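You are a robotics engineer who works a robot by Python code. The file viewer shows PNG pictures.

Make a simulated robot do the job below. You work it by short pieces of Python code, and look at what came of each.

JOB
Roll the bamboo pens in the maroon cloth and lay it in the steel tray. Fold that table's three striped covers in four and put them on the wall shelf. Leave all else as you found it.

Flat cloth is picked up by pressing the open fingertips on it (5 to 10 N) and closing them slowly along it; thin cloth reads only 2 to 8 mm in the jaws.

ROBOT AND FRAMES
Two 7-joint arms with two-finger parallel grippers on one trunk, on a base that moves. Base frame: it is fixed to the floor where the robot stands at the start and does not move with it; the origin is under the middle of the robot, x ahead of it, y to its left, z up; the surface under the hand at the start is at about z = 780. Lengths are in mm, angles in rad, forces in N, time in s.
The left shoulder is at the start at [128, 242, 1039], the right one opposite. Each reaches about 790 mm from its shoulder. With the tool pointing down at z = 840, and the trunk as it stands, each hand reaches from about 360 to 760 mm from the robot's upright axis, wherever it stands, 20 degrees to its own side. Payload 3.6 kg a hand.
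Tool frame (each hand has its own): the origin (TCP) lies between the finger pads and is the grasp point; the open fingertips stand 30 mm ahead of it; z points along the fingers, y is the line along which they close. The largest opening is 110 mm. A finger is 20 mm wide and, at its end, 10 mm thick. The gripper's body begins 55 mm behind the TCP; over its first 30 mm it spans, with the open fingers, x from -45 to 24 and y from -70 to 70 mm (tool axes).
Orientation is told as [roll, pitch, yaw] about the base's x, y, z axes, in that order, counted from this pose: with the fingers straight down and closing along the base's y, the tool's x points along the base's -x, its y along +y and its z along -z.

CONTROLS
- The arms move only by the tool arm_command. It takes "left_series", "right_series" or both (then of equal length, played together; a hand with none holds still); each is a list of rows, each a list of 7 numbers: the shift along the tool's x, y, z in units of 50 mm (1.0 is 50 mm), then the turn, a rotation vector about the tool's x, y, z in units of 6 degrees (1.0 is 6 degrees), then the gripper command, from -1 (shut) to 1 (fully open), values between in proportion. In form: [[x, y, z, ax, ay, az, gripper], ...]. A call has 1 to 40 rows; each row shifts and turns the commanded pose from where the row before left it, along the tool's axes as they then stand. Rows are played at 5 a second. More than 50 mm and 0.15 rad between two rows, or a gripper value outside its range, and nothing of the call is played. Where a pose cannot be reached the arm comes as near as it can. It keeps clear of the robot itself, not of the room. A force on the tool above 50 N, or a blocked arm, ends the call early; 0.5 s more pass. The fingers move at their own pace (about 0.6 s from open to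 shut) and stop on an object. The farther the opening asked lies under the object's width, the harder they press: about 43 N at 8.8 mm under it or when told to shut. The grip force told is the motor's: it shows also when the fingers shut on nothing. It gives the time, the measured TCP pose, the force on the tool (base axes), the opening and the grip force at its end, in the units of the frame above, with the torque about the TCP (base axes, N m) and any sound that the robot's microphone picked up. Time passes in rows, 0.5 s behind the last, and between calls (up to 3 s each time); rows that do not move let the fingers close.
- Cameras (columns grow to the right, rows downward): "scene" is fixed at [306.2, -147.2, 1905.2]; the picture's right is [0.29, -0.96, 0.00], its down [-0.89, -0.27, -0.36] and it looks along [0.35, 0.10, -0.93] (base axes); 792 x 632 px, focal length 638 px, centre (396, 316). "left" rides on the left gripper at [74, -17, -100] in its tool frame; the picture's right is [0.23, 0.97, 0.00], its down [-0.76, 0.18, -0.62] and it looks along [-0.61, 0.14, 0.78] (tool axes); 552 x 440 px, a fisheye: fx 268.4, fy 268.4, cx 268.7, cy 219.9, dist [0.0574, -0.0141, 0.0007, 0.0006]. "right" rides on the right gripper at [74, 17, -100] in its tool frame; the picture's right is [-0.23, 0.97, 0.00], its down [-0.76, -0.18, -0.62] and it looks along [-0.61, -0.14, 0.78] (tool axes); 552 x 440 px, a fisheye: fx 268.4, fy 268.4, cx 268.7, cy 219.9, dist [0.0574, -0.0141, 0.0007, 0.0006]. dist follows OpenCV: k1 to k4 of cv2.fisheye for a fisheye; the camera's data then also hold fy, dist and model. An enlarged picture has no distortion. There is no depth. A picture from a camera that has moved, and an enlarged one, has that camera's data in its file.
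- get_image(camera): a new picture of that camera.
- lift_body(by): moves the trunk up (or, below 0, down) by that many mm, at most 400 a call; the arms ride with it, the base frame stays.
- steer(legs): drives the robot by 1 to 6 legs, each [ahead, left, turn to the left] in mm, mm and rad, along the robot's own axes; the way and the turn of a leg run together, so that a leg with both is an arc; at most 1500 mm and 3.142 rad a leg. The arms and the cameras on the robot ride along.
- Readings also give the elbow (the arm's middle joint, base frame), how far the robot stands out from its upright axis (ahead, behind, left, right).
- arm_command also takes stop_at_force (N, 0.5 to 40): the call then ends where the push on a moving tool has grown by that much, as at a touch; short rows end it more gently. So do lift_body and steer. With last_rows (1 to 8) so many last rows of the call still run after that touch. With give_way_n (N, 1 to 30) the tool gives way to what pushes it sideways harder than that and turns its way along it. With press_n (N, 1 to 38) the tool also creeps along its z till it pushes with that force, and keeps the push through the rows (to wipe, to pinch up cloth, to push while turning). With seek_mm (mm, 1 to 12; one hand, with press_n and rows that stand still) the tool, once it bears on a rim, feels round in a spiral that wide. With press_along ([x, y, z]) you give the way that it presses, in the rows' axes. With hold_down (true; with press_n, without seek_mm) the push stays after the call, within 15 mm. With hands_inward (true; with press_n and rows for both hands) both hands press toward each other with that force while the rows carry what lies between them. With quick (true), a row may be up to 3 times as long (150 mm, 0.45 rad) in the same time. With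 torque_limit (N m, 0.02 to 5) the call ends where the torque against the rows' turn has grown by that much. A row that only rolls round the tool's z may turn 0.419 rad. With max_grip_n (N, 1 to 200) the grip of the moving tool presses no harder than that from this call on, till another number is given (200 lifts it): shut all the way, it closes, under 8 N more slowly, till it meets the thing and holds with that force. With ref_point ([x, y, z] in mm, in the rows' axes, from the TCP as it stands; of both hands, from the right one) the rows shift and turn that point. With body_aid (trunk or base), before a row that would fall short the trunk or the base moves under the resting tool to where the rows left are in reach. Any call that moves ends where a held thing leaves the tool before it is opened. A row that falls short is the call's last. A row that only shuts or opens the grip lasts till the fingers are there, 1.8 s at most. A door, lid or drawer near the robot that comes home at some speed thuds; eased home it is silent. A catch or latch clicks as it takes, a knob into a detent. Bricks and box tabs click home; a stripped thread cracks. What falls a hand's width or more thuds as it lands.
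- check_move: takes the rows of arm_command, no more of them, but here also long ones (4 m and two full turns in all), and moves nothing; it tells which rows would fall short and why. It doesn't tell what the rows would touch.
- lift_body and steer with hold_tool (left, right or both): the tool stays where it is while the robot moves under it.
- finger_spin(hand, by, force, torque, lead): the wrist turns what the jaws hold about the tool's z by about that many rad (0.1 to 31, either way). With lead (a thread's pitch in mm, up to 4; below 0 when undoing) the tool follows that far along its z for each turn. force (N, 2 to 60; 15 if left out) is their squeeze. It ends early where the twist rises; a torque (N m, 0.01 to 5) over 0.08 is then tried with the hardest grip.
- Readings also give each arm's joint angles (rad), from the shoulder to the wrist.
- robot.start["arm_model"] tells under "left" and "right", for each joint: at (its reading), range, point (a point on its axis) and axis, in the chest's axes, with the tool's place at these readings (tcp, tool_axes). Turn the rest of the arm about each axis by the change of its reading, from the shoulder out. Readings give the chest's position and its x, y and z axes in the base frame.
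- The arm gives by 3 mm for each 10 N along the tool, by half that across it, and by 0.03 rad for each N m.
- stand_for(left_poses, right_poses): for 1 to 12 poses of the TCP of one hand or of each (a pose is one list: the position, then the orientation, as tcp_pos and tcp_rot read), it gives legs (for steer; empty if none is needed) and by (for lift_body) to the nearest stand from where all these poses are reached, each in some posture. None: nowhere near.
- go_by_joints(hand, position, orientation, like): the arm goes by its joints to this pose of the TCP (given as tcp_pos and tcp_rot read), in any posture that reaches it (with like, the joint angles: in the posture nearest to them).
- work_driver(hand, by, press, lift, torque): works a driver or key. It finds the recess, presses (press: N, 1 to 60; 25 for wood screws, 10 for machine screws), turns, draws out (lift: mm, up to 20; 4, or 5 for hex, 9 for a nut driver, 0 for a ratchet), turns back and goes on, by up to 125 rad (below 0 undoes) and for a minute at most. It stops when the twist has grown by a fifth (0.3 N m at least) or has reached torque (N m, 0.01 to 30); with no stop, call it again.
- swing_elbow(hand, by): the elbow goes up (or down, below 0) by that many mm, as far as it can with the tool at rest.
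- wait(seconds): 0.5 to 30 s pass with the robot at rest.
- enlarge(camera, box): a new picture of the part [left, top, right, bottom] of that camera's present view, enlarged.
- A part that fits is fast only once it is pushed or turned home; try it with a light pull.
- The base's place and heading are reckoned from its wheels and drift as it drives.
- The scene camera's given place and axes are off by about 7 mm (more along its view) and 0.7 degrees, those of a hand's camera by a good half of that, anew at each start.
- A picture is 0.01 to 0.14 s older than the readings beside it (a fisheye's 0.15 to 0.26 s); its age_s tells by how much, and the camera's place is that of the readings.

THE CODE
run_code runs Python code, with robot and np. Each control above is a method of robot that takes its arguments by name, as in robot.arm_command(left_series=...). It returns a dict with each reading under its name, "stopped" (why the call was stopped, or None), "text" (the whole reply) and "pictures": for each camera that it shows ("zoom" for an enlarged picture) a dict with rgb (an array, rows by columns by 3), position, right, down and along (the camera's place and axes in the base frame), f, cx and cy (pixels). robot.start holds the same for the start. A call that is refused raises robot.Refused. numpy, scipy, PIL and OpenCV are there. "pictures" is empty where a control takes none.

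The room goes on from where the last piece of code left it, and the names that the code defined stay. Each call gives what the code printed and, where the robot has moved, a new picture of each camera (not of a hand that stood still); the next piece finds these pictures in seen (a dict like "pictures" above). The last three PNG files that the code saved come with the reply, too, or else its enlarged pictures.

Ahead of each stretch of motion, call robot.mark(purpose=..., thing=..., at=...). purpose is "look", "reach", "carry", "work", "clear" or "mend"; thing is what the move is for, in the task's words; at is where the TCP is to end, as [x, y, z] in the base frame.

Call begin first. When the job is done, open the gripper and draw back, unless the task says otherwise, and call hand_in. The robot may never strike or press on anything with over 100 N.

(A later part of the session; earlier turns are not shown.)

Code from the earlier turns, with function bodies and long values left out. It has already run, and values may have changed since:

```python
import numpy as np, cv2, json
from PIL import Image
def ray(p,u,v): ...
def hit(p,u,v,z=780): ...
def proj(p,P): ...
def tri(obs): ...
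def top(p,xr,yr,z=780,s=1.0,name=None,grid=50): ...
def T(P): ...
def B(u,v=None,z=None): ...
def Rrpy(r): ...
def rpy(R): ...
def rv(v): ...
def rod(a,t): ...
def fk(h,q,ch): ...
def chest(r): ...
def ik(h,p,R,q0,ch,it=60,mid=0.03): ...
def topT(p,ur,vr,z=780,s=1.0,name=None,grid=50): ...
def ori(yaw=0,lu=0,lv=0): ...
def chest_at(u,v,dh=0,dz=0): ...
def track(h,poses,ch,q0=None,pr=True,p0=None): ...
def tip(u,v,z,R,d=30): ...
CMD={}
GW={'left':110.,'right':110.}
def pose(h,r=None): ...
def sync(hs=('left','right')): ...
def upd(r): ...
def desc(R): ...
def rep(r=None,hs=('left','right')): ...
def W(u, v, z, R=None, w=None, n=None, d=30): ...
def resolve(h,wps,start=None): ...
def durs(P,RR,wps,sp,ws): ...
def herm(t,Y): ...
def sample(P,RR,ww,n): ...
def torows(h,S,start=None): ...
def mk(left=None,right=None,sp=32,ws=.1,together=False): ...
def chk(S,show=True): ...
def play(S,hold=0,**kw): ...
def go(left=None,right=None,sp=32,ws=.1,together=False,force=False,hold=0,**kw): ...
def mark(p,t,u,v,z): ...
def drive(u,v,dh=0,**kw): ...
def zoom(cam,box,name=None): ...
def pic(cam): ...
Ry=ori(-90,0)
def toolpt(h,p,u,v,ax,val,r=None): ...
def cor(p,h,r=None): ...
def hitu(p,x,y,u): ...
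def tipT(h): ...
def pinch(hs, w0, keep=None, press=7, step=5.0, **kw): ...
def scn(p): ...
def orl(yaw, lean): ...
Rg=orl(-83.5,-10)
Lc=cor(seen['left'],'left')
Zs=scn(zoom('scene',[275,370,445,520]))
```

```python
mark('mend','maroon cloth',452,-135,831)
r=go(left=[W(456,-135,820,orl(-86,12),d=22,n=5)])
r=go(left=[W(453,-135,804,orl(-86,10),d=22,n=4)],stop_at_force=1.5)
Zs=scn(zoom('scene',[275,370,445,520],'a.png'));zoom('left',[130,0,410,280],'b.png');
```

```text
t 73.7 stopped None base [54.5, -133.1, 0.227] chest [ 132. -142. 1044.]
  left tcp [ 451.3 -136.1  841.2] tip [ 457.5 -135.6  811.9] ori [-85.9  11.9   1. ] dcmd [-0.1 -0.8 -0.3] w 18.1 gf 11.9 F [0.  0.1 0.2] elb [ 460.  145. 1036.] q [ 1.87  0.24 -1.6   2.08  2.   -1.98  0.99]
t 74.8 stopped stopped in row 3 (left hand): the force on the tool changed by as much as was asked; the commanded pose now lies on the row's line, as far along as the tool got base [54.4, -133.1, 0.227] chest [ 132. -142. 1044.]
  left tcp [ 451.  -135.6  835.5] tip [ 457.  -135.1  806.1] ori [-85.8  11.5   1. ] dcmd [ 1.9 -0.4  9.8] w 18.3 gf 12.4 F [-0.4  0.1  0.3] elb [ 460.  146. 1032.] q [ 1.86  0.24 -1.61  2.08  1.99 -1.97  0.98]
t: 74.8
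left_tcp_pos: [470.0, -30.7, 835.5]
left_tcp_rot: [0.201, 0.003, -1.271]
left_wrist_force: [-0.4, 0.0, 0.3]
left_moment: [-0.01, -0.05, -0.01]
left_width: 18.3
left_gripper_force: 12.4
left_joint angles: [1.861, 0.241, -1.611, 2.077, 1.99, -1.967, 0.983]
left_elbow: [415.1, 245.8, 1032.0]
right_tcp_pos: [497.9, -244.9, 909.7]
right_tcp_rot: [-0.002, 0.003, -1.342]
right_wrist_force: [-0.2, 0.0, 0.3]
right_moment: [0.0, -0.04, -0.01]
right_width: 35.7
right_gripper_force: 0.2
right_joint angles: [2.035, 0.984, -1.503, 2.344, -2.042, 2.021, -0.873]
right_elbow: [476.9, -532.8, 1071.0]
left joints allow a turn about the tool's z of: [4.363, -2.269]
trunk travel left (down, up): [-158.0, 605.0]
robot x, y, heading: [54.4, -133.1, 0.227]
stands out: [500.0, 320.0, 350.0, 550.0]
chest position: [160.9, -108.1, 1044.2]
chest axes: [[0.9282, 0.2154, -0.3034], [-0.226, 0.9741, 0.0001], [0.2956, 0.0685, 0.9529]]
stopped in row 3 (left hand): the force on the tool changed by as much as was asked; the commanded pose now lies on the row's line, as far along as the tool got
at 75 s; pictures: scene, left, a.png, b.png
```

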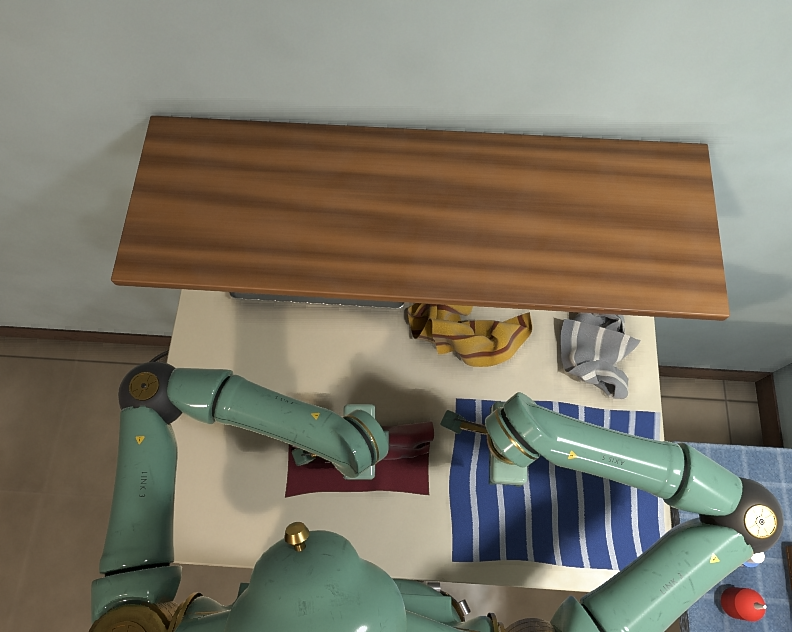

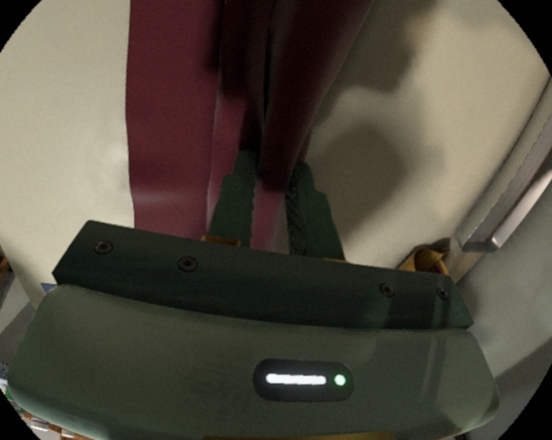

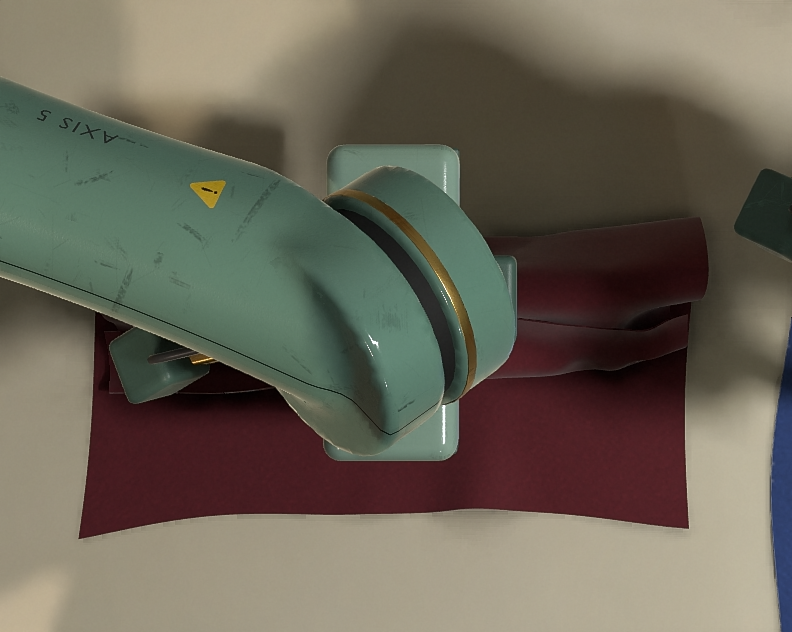

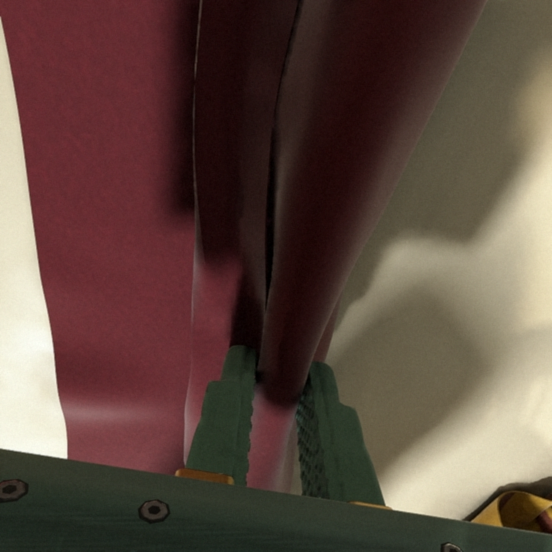

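```python
mark('reach','maroon cloth',385,-40,860)
r=go(left=[W(457,-135,806,orl(-86,11),w=28,n=3),W(450,-130,845,orl(-87,8),n=4),W(392,-25,838,Ry,w=24,n=6)],
     right=[W(430,-350,880,Ry,n=6),W(395,-275,838,Ry,w=24,n=7)],max_grip_n=200)
Zs=scn(zoom('scene',[275,390,445,520],'a.png'));zoom('left',[170,80,400,280],'b.png');zoom('right',[150,20,400,260],'c.png');
```

```text
t 77.9 stopped None base [54.5, -133.1, 0.227] chest [ 132. -142. 1045.]
  left tcp [391.9 -25.4 868.7] tip [391.7 -25.5 838.7] ori [-89.9  -0.4  -0.2] dcmd [-0.1 -0.4  0.7] w 24.4 gf 0.0 F [-0.3  0.2  0. ] elb [ 418.  263. 1048.] q [ 1.9   0.64 -1.51  2.4   2.28 -1.95  0.83]
  right tcp [ 395.1 -274.5  867.4] tip [ 394.9 -274.4  837.4] ori [-89.9  -0.3   0.2] dcmd [ 0.1  0.5 -0.6] w 23.7 gf 0.0 F [-0.1 -0.1  0.5] elb [ 407. -564. 1046.] q [ 1.9   0.71 -1.51  2.42 -2.15  1.96 -0.5 ]
at 78 s; pictures: scene, right, left, a.png, b.png, c.png
```

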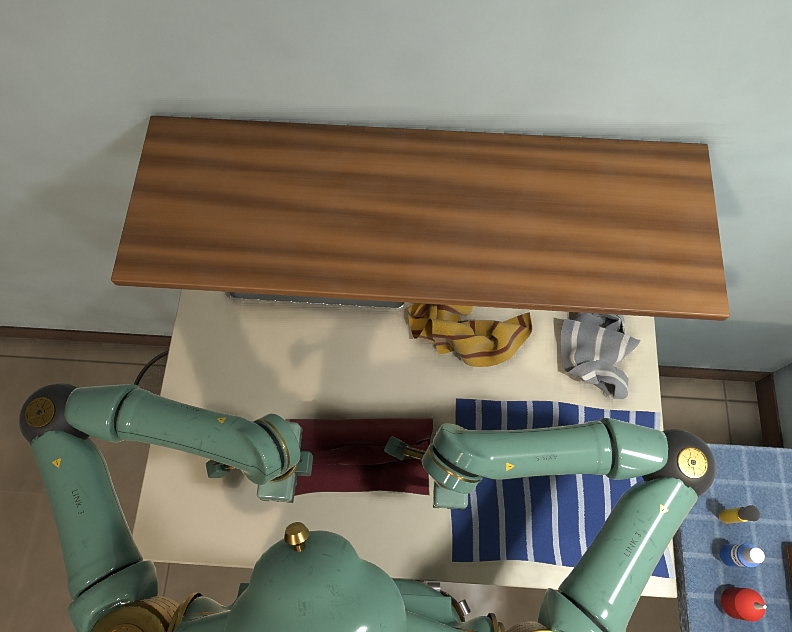

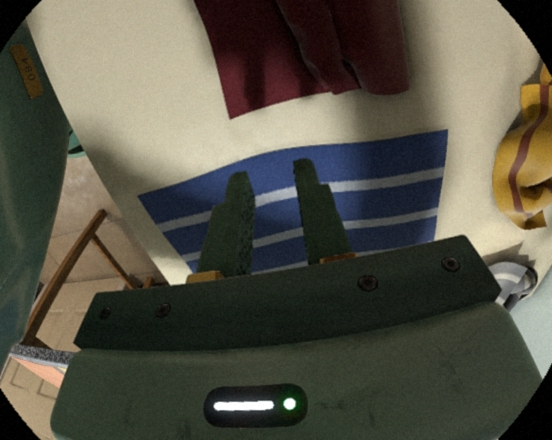

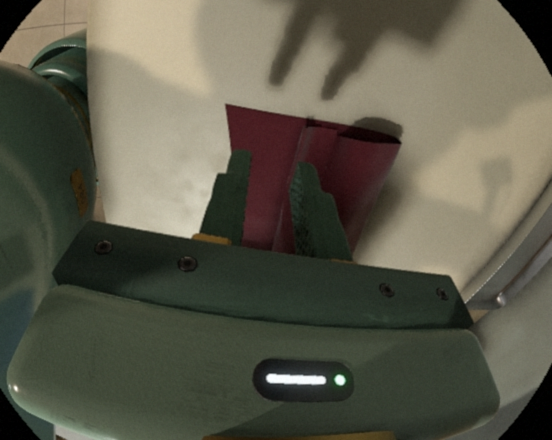

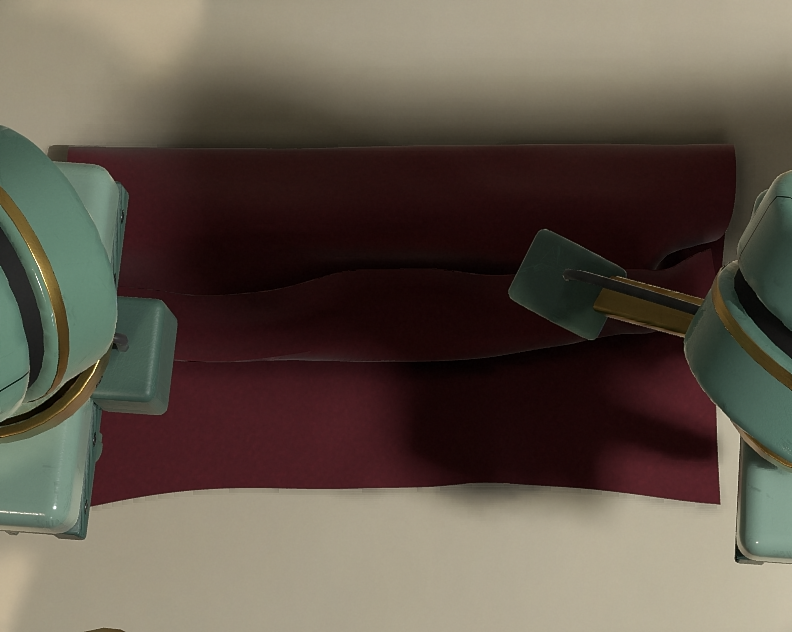

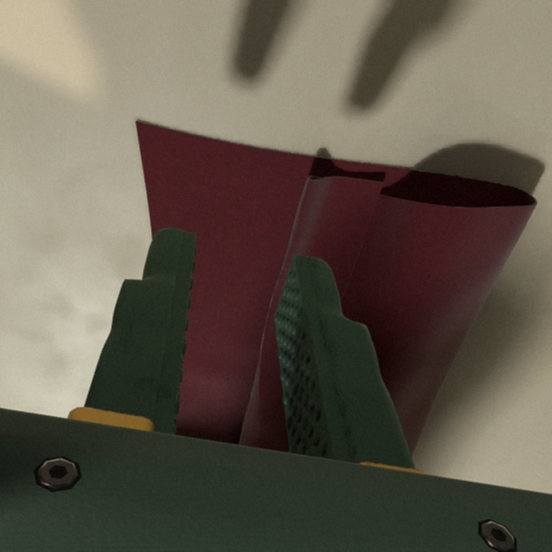

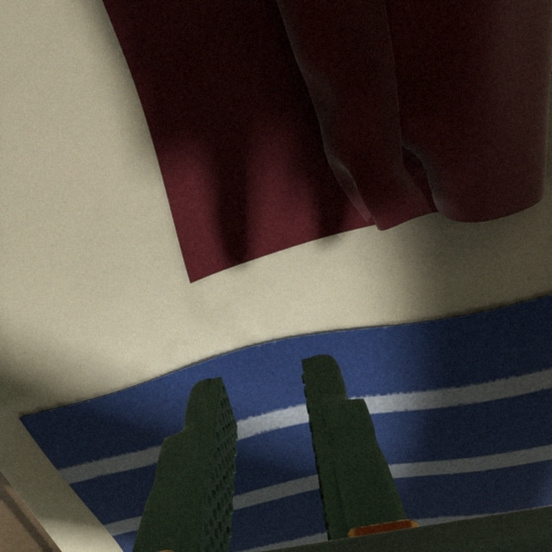

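```python
def bright(im,g=.55): return (255*(im/255.)**g).astype(np.uint8)
Image.fromarray(bright(topT(Zs,(330,520),(-280,20),z=790,s=3,grid=20))).save('a.png')
Lc=cor(seen['left'],'left');Rc=cor(seen['right'],'right')
Image.fromarray(bright(topT(Lc,(330,520),(-150,20),z=785,s=3,grid=20))).save('b.png')
Image.fromarray(bright(topT(Rc,(330,520),(-300,-150),z=780,s=3,grid=20))).save('c.png')
```

```text
at 78 s; pictures: a.png, b.png, c.png
```

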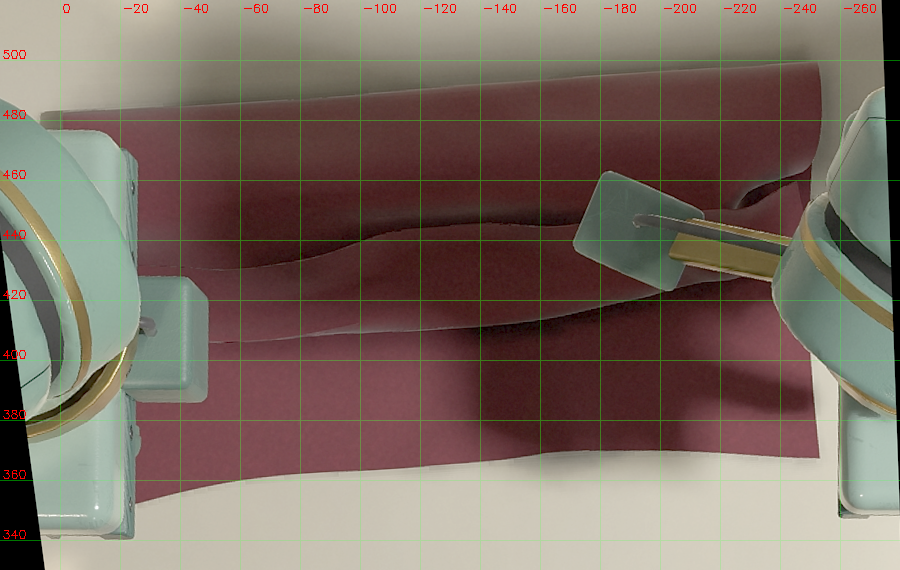

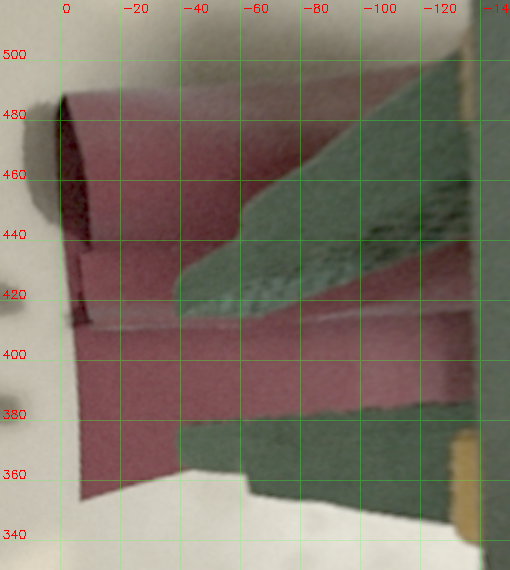

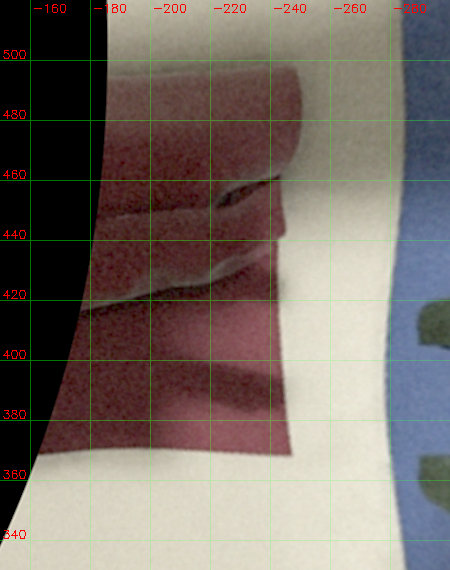

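```python
mark('work','maroon cloth',399,-213,808)
r=go(left=[W(382,-40,805,Ry,w=26,n=4),W(381,-40,785,Ry,n=3)],right=[W(389,-215,802,Ry,w=26,n=4),W(388.5,-213,780,Ry,n=3)])
def pinch(hs,w0,keep=None,press=7,ws=None,**kw):
    ws=ws or [w for w in np.arange(w0-5,12,-5)]+[8,0,0,0];ser={}
    for h in hs:
        k=(keep or {}).get(h,0);rows=[[0,0,0,0,0,0,w0/55-1]]*2;wp=w0
        for w in ws:
            rows.append([0,float(k*(wp-max(w,3))/2/50),0,0,0,0,float(w/55-1)]);wp=max(w,3)
        ser[h+'_series']=rows;GW[h]=0
    r=upd(robot.arm_command(**ser,press_n=press,**kw));sync(hs);rep(r,hs)
    for h in hs:
        p,R=CMD[h];F=np.array(r[h+'_wrist_force']);CMD[h]=(p-0.43*(F@R[:,2])*R[:,2],R)
    return r
r=pinch(('left','right'),26,keep={'left':1,'right':1})
zoom('left',[170,80,400,280],'a.png');zoom('right',[150,60,400,270],'b.png');
```

```text
t 79.7 stopped None base [54.5, -133.1, 0.227] chest [ 132. -141. 1045.]
  left tcp [380.9 -40.1 816.3] tip [380.7 -40.2 786.3] ori [-89.9  -0.4  -0.1] dcmd [-0.1 -0.1  1.3] w 24.4 gf 0.0 F [0.  0.1 0.2] elb [ 425.  246. 1008.] q [ 1.77  0.58 -1.6   2.4   2.07 -1.92  0.87]
  right tcp [ 388.4 -212.9  810.4] tip [ 388.1 -212.9  780.4] ori [-89.9  -0.4   0.1] dcmd [-0.1  0.1  0.4] w 26.9 gf 0.0 F [-0.1  0.   0.3] elb [ 440. -498. 1008.] q [ 1.77  0.47 -1.62  2.32 -2.31  1.89 -0.33]
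t 81.5 stopped None base [54.4, -133.1, 0.227] chest [ 131. -142. 1045.]
  left tcp [391.6 -40.8 812.6] tip [391.4 -40.9 782.6] ori [-89.9  -0.3  -0.2] dcmd [0. 0. 0.] w 0.8 gf 30.0 F [-1.5 -1.7  5.3] elb [ 425.  248. 1005.] q [ 1.75  0.58 -1.6   2.36  2.05 -1.92  0.83]
  right tcp [ 398.7 -212.4  808.1] tip [ 398.6 -212.3  778.1] ori [-89.8  -0.3   0.3] dcmd [0. 0. 0.] w 0.8 gf 28.2 F [-2.1  1.5  7.1] elb [ 440. -501. 1008.] q [ 1.77  0.48 -1.63  2.28 -2.3   1.87 -0.36]
at 82 s; pictures: scene, right, left, a.png, b.png
```

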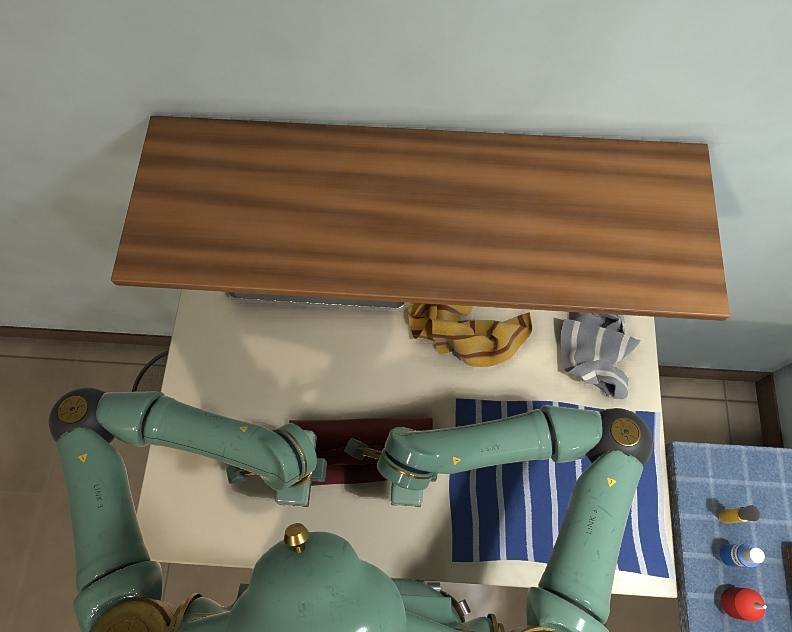

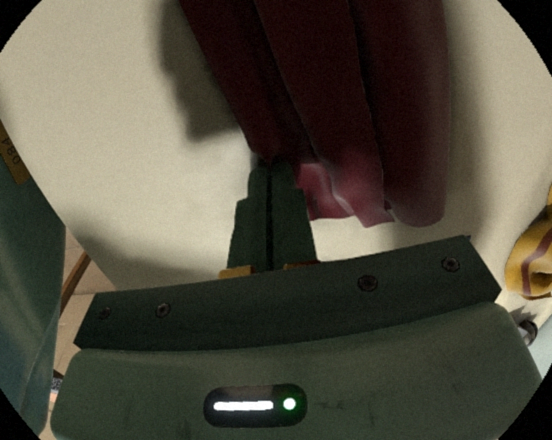

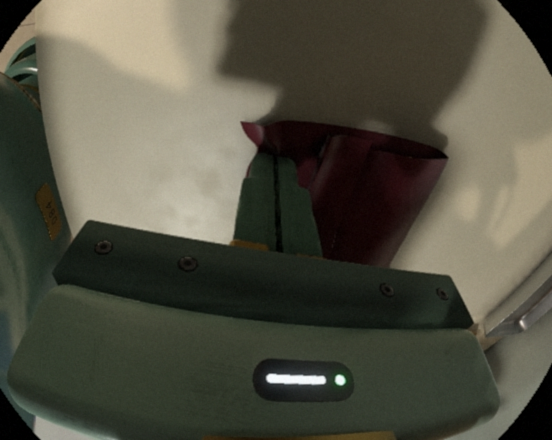

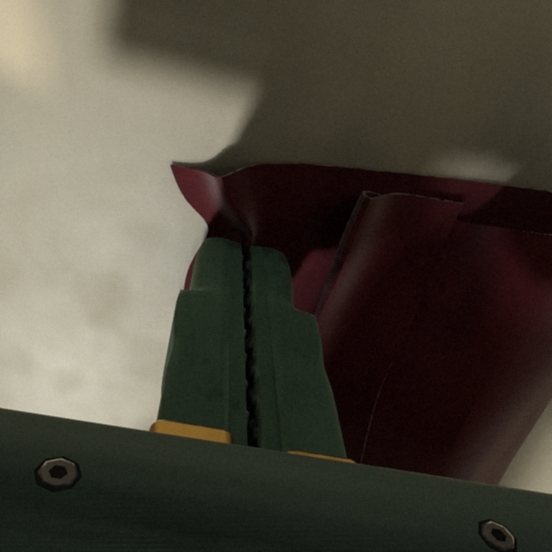

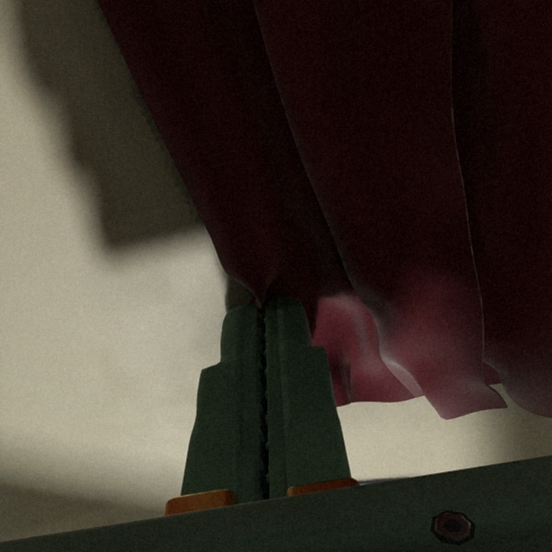

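```python
mark('work','maroon cloth',435,-213,868)
ZL_,ZR_=783,778
r=go(left=[W(398,-41,ZL_+22,Ry,n=4),W(425,-41,ZL_+58,Ry,n=6)],right=[W(406,-212.5,ZR_+22,Ry,n=4),W(435,-212.5,ZR_+58,Ry,n=6)])
def zb(cam,box,name):
    Z=zoom(cam,box);Image.fromarray(bright(Z['rgb'],.65)).save(name);return Z
Zs=scn(zb('scene',[275,390,445,520],'a.png'));zb('left',[170,60,420,280],'b.png');zb('right',[170,20,430,260],'c.png');
```

```text
t 83.8 stopped None base [54.4, -133.1, 0.227] chest [ 132. -141. 1045.]
  left tcp [426.1 -40.9 871.1] tip [426.  -40.8 841.1] ori [-90.   -0.3   0.2] dcmd [1.1 0.1 0.1] w 0.8 gf 30.1 F [-0.2 -1.5  0.4] elb [ 427.  248. 1052.] q [ 1.92  0.58 -1.53  2.25  2.28 -1.95  0.74]
  right tcp [ 435.8 -212.8  867.3] tip [ 435.9 -212.8  837.3] ori [-90.1   0.2  -0. ] dcmd [ 0.8 -0.3  1.3] w 0.8 gf 28.1 F [-0.4  1.7  0.1] elb [ 440. -502. 1051.] q [ 1.91  0.48 -1.54  2.17 -2.15  1.94 -0.51]
at 84 s; pictures: scene, right, left, a.png, b.png, c.png
```

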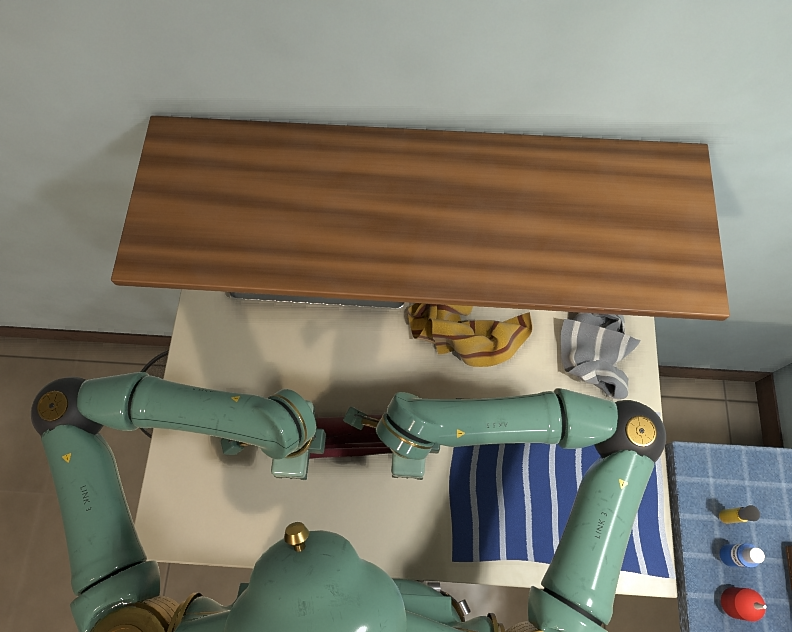

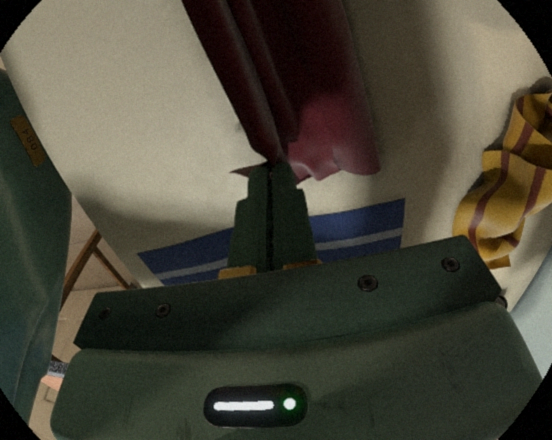

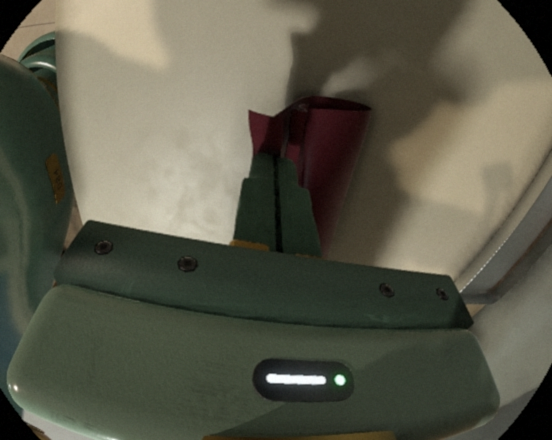

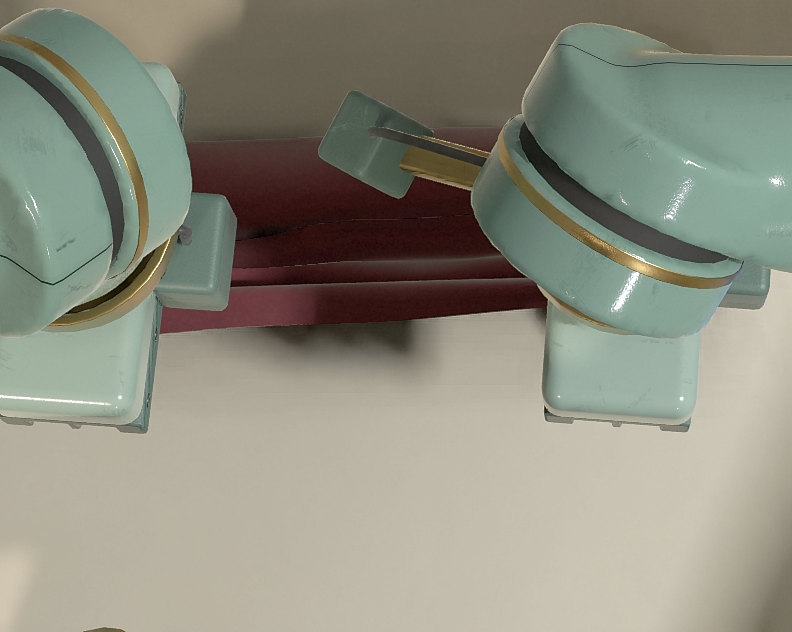

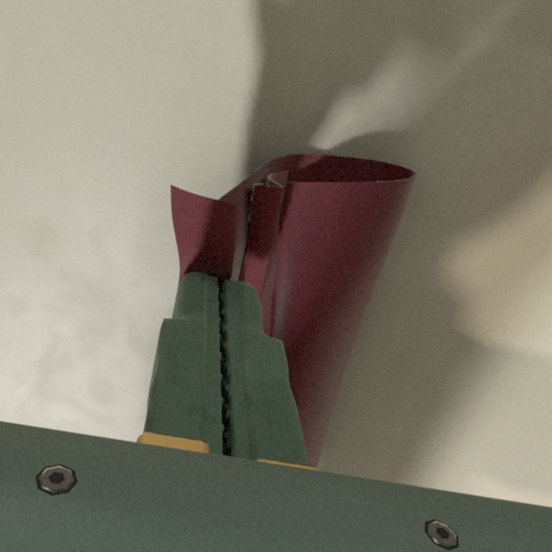

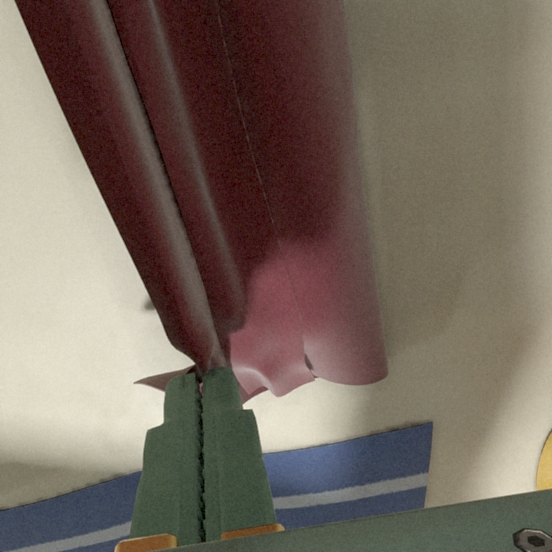

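```python
r=go(left=[W(440,-41,ZL_+92,Ry,n=7)],right=[W(449,-212.5,ZR_+92,Ry,n=7)])
Zs=scn(zb('scene',[275,370,445,500],'a.png'));zb('left',[210,50,400,240],'b.png');zb('right',[190,20,410,230],'c.png');
```

```text
t 85.5 stopped None base [54.4, -133.1, 0.227] chest [ 132. -142. 1045.]
  left tcp [441.2 -41.4 905.5] tip [441.  -41.3 875.5] ori [-90.   -0.3   0.2] dcmd [ 1.2 -0.4  0.5] w 0.8 gf 30.7 F [-0.  -1.4  0.1] elb [ 424.  247. 1078.] q [ 2.01  0.58 -1.51  2.18  2.4  -1.98  0.69]
  right tcp [ 449.8 -212.9  901.4] tip [ 449.9 -212.9  871.4] ori [-90.2   0.2  -0. ] dcmd [ 0.8 -0.4  1.4] w 0.8 gf 28.4 F [-0.3  1.5 -0.1] elb [ 439. -501. 1073.] q [ 1.99  0.48 -1.51  2.11 -2.08  1.98 -0.58]
at 86 s; pictures: scene, right, left, a.png, b.png, c.png
```

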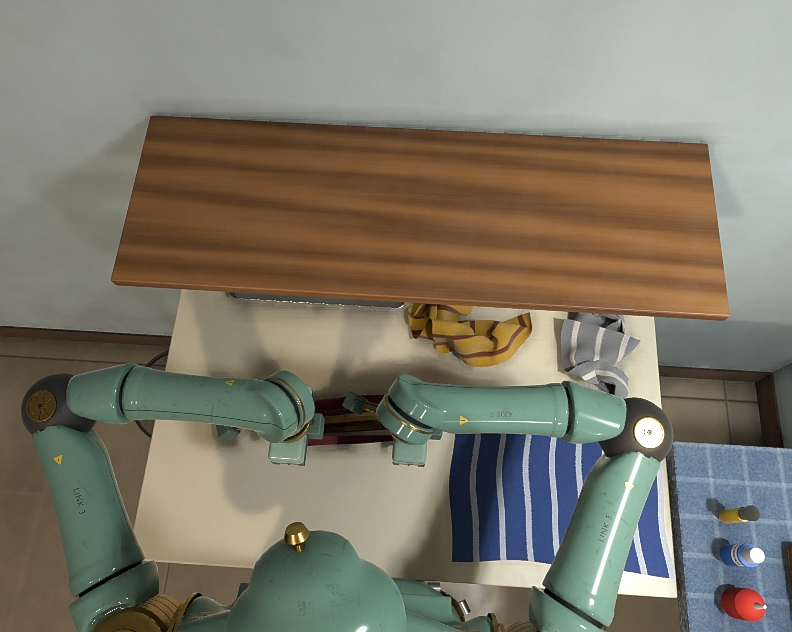

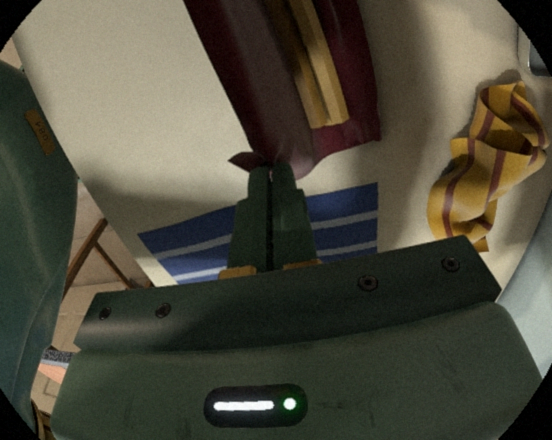

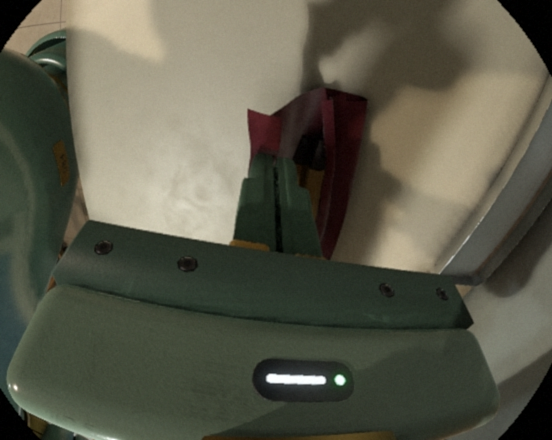

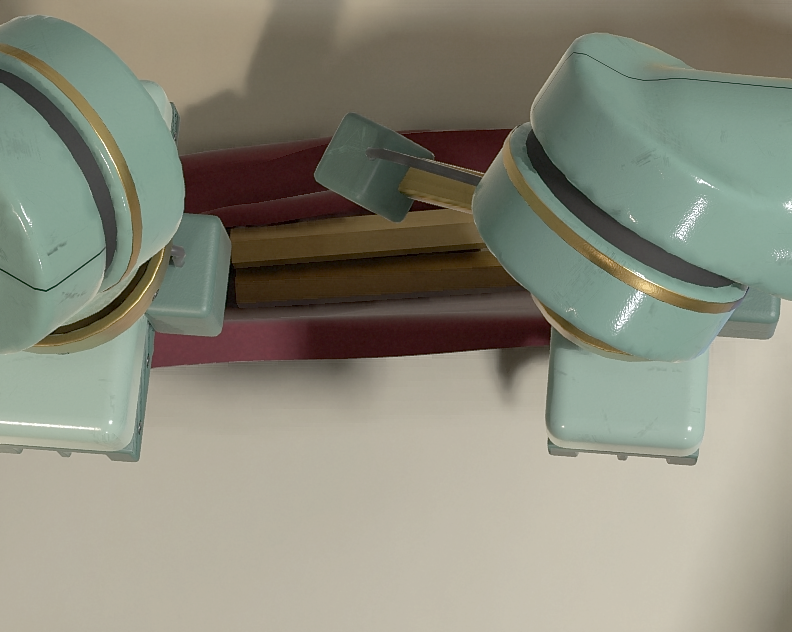

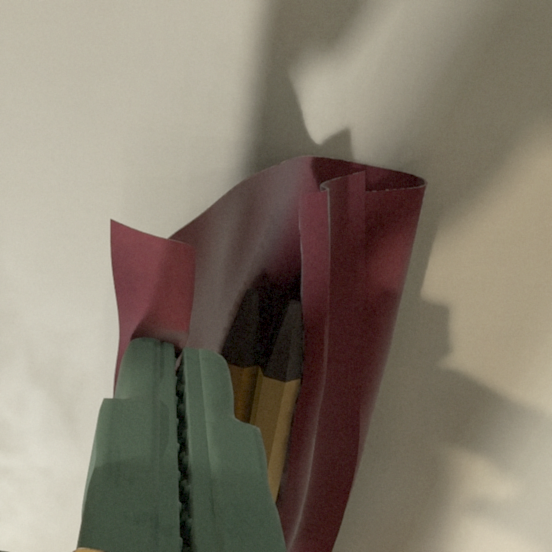

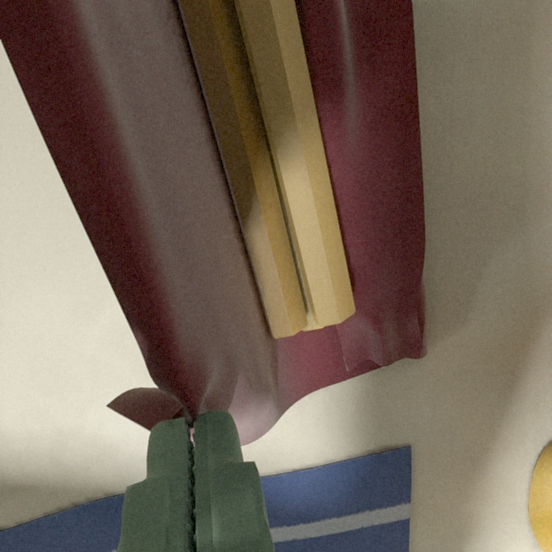

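```python
Zl=cor(zb('left',[270,70,400,200],'a.png'),'left');Zr=cor(zb('right',[280,50,400,170],'b.png'),'right')
Zs=scn(zoom('scene',[300,370,440,480]))
Image.fromarray(bright(topT(Zs,(420,560),(-260,0),z=795,s=3.5,grid=20))).save('c.png')
Lc=cor(seen['left'],'left');Rc=cor(seen['right'],'right')
for z in (790,805): print(z,'tips',[T(hit(Lc,*x,z)) for x in [(303,140),(320,140),(298,165),(313,170)]],'butts',[T(hit(Rc,*x,z)) for x in [(317,127),(328,125),(341,121)]])
print('ends',T(hit(Lc,367,98,790)),T(hit(Lc,325,88,783)),T(hit(Rc,380,140,785)),T(hit(Rc,335,150,778)))
```

```text
790 tips [array([469.74, -47.59, 790.  ]), array([484.09, -43.78, 790.  ]), array([472.36, -71.98, 790.  ]), array([487.27, -73.49, 790.  ])] butts [array([ 485.6 , -214.26,  790.  ]), array([ 494.71, -214.29,  790.  ]), array([ 505.71, -212.85,  790.  ])]
805 tips [array([466.53, -42.33, 805.  ]), array([479.89, -38.78, 805.  ]), array([468.96, -65.05, 805.  ]), array([482.86, -66.47, 805.  ])] butts [array([ 484.  , -208.66,  805.  ]), array([ 492.45, -208.69,  805.  ]), array([ 502.66, -207.35,  805.  ])]
ends [510.51   3.23 790.  ] [475.73  -0.39 783.  ] [ 540.05 -237.86  785.  ] [ 499.85 -243.44  778.  ]
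at 86 s; pictures: a.png, b.png, c.png
```

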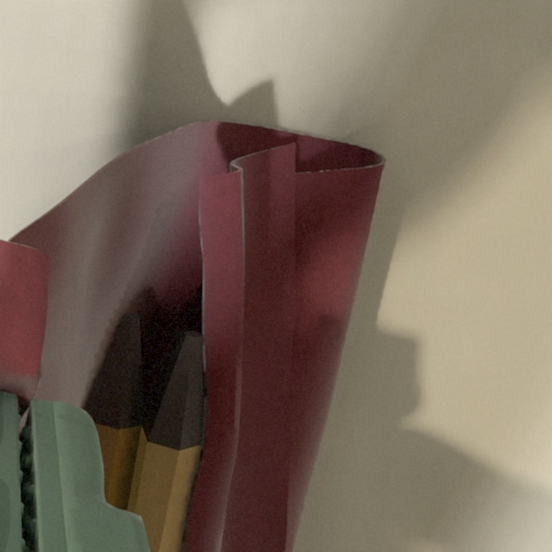

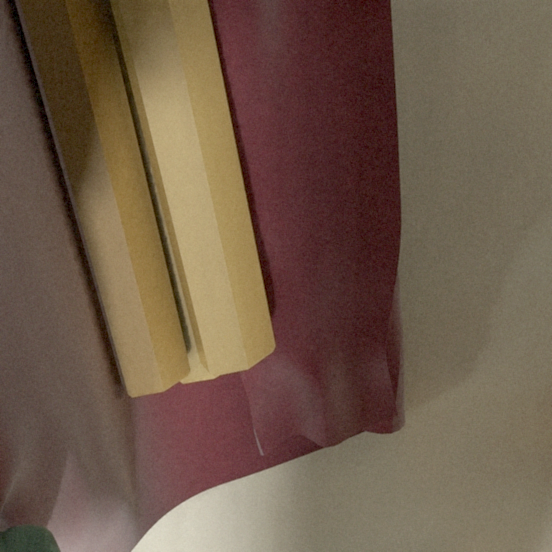

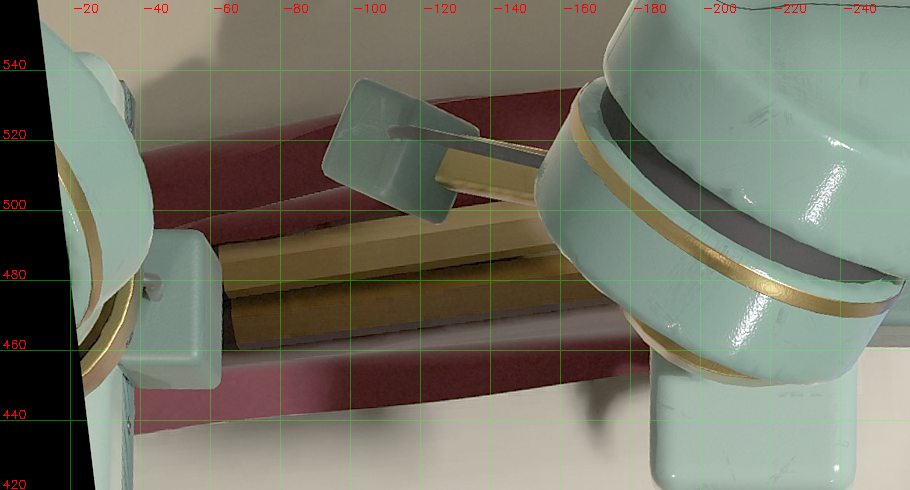

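```python
mark('mend','maroon cloth',386,-213,811)
r=go(left=[W(405,-42,ZL_+62,Ry,n=4),W(378,-44,ZL_+22,Ry,n=3),W(371,-45,ZL_+4,Ry,n=3),W(365,-45,ZL_+4,Ry,w=16,n=3),W(368,-45,ZL_+45,Ry,n=3),W(440,0,ZL_+75,Ry,w=24,n=5)],
     right=[W(418,-213,ZR_+62,Ry,n=4),W(393,-215,ZR_+22,Ry,n=3),W(386,-216,ZR_+4,Ry,n=3),W(380,-216,ZR_+4,Ry,w=16,n=3),W(383,-216,ZR_+45,Ry,n=3),W(470,-260,ZR_+80,Ry,w=24,n=5)])
Zs=scn(zb('scene',[275,370,445,500],'a.png'));zb('left',[210,90,400,260],'b.png');zb('right',[190,0,410,200],'c.png');
```

```text
t 90.2 stopped None base [54.4, -133.1, 0.227] chest [ 132. -141. 1045.]
  left tcp [441.    0.6 888.2] tip [440.9   0.7 858.2] ori [-90.   -0.3   0.1] dcmd [1.  0.6 0.2] w 23.7 gf 0.0 F [-0.1 -0.1  0.2] elb [ 402.  286. 1060.] q [ 1.95  0.73 -1.5   2.26  2.35 -1.99  0.62]
  right tcp [ 470.7 -261.1  889.5] tip [ 470.8 -261.   859.5] ori [-90.2   0.1   0.1] dcmd [ 0.7 -1.1  1.5] w 23.7 gf 0.0 F [-0.4  0.2  0.4] elb [ 417. -546. 1068.] q [ 1.98  0.64 -1.54  2.12 -2.09  1.95 -0.72]
at 90 s; pictures: scene, right, left, a.png, b.png, c.png
```

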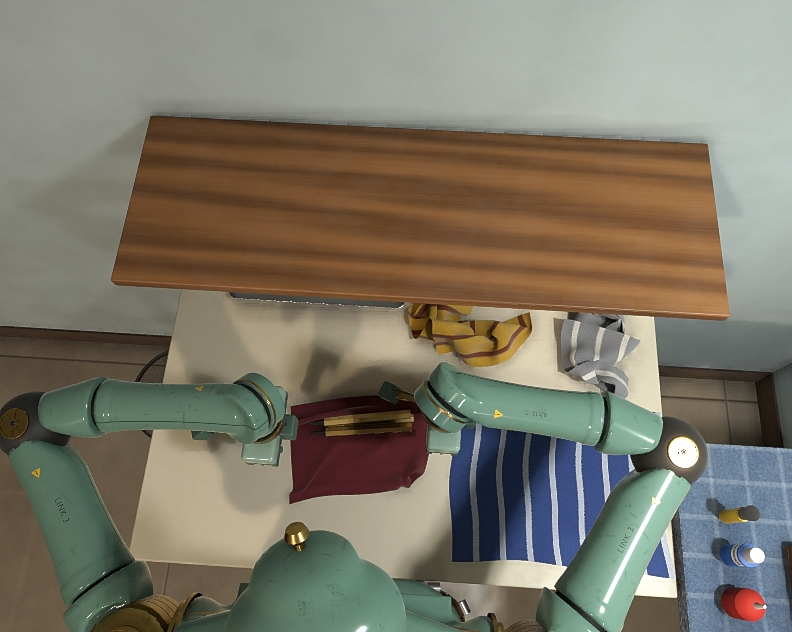

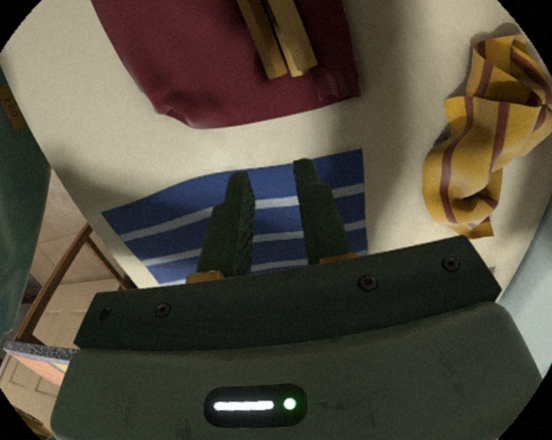

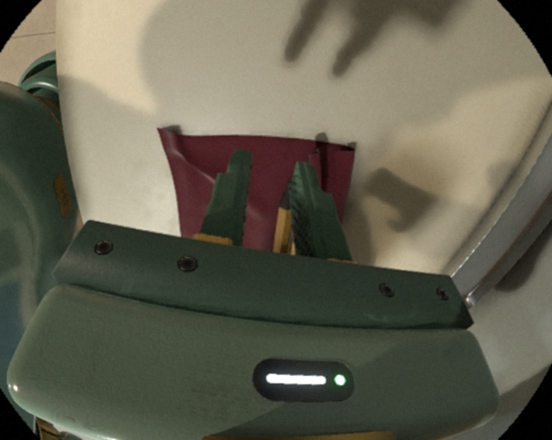

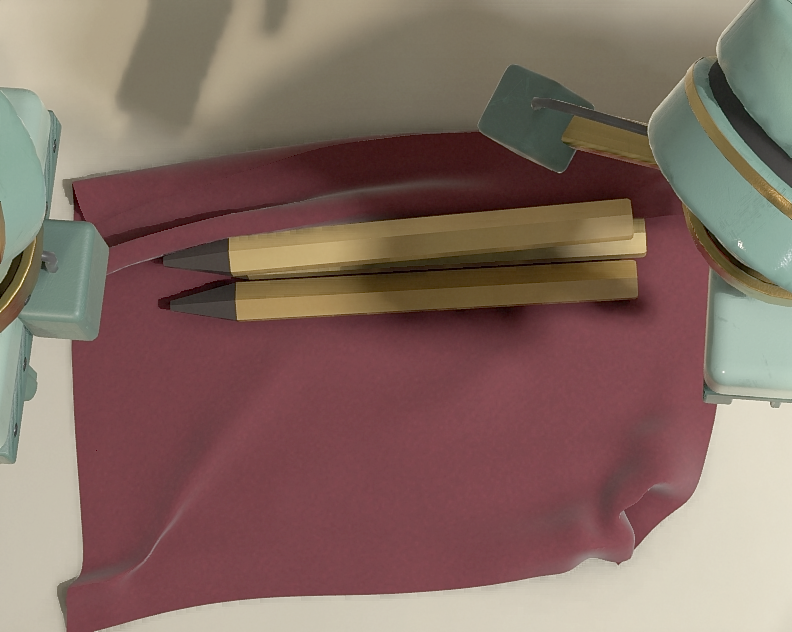

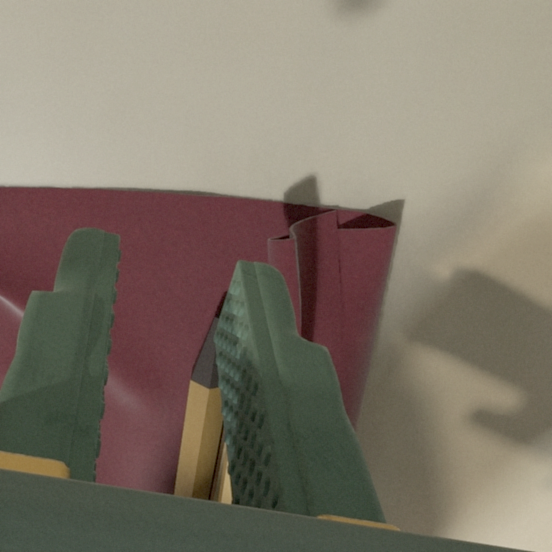

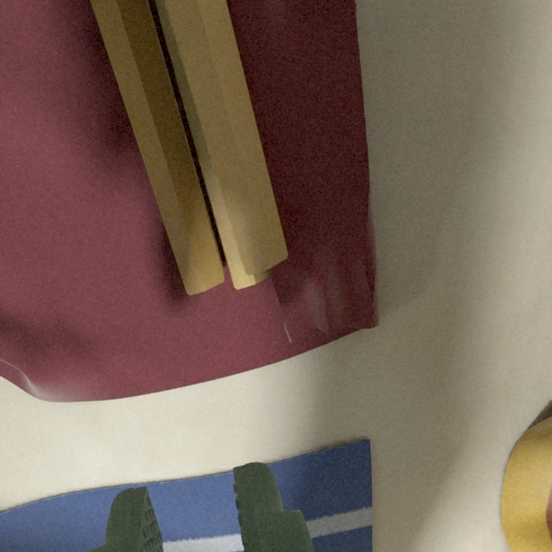

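```python
Zs=scn(zoom('scene',[280,380,440,510]))
Image.fromarray(bright(topT(Zs,(340,560),(-270,20),z=788,s=3.5,grid=20))).save('a.png')
Zr=cor(zb('right',[130,50,250,170],'b.png'),'right')
Zr2=cor(zb('right',[290,20,390,120],'c.png'),'right')
```

```text
at 90 s; pictures: a.png, b.png, c.png
```

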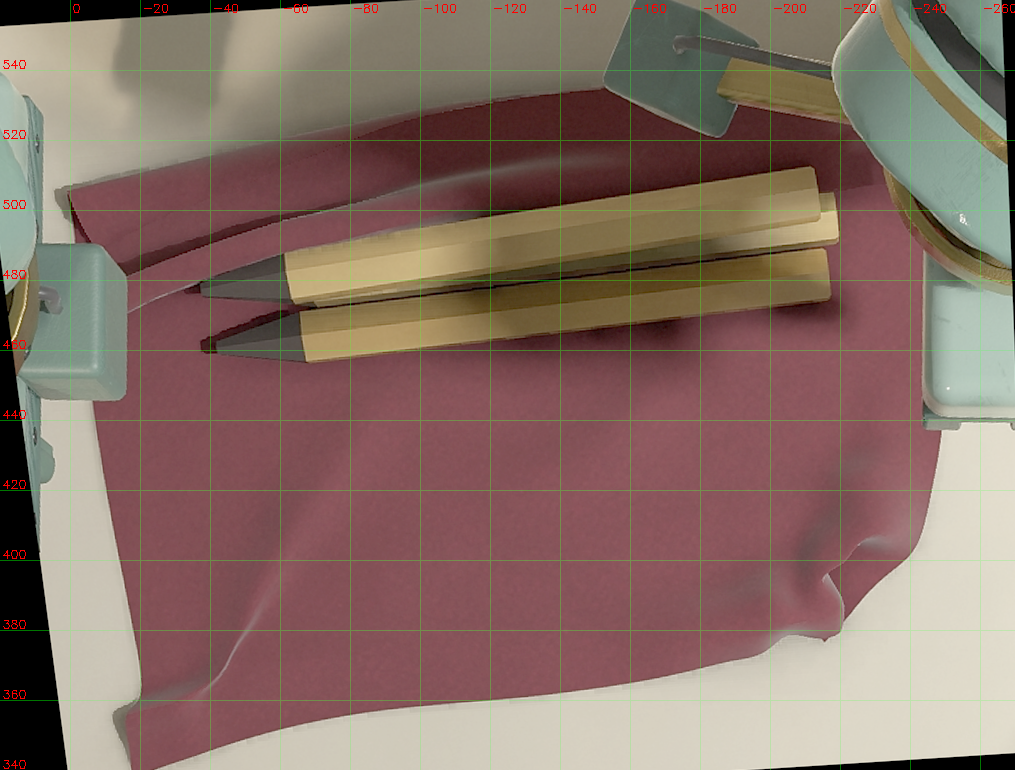

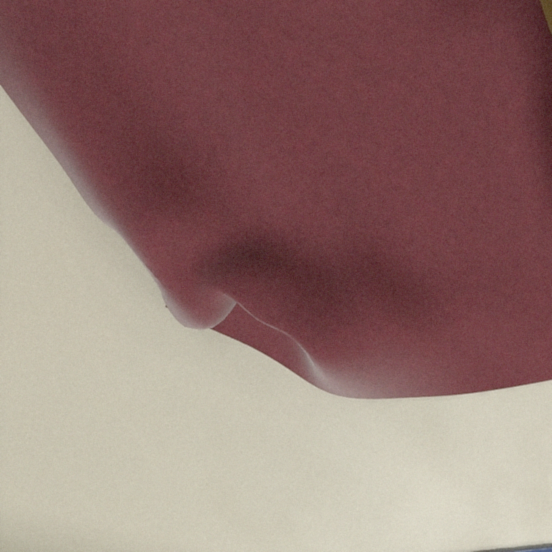

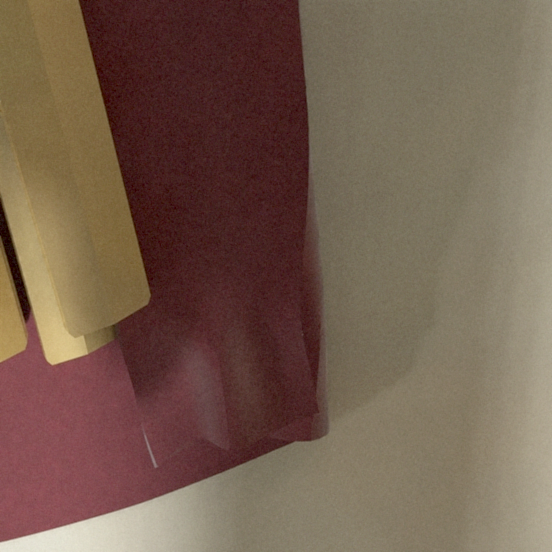

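```python
Zl=cor(zb('left',[295,120,375,200],'a.png'),'left')
Zs1=scn(zb('scene',[280,385,350,440],'b.png'))
```

```text
at 90 s; pictures: a.png, b.png
```

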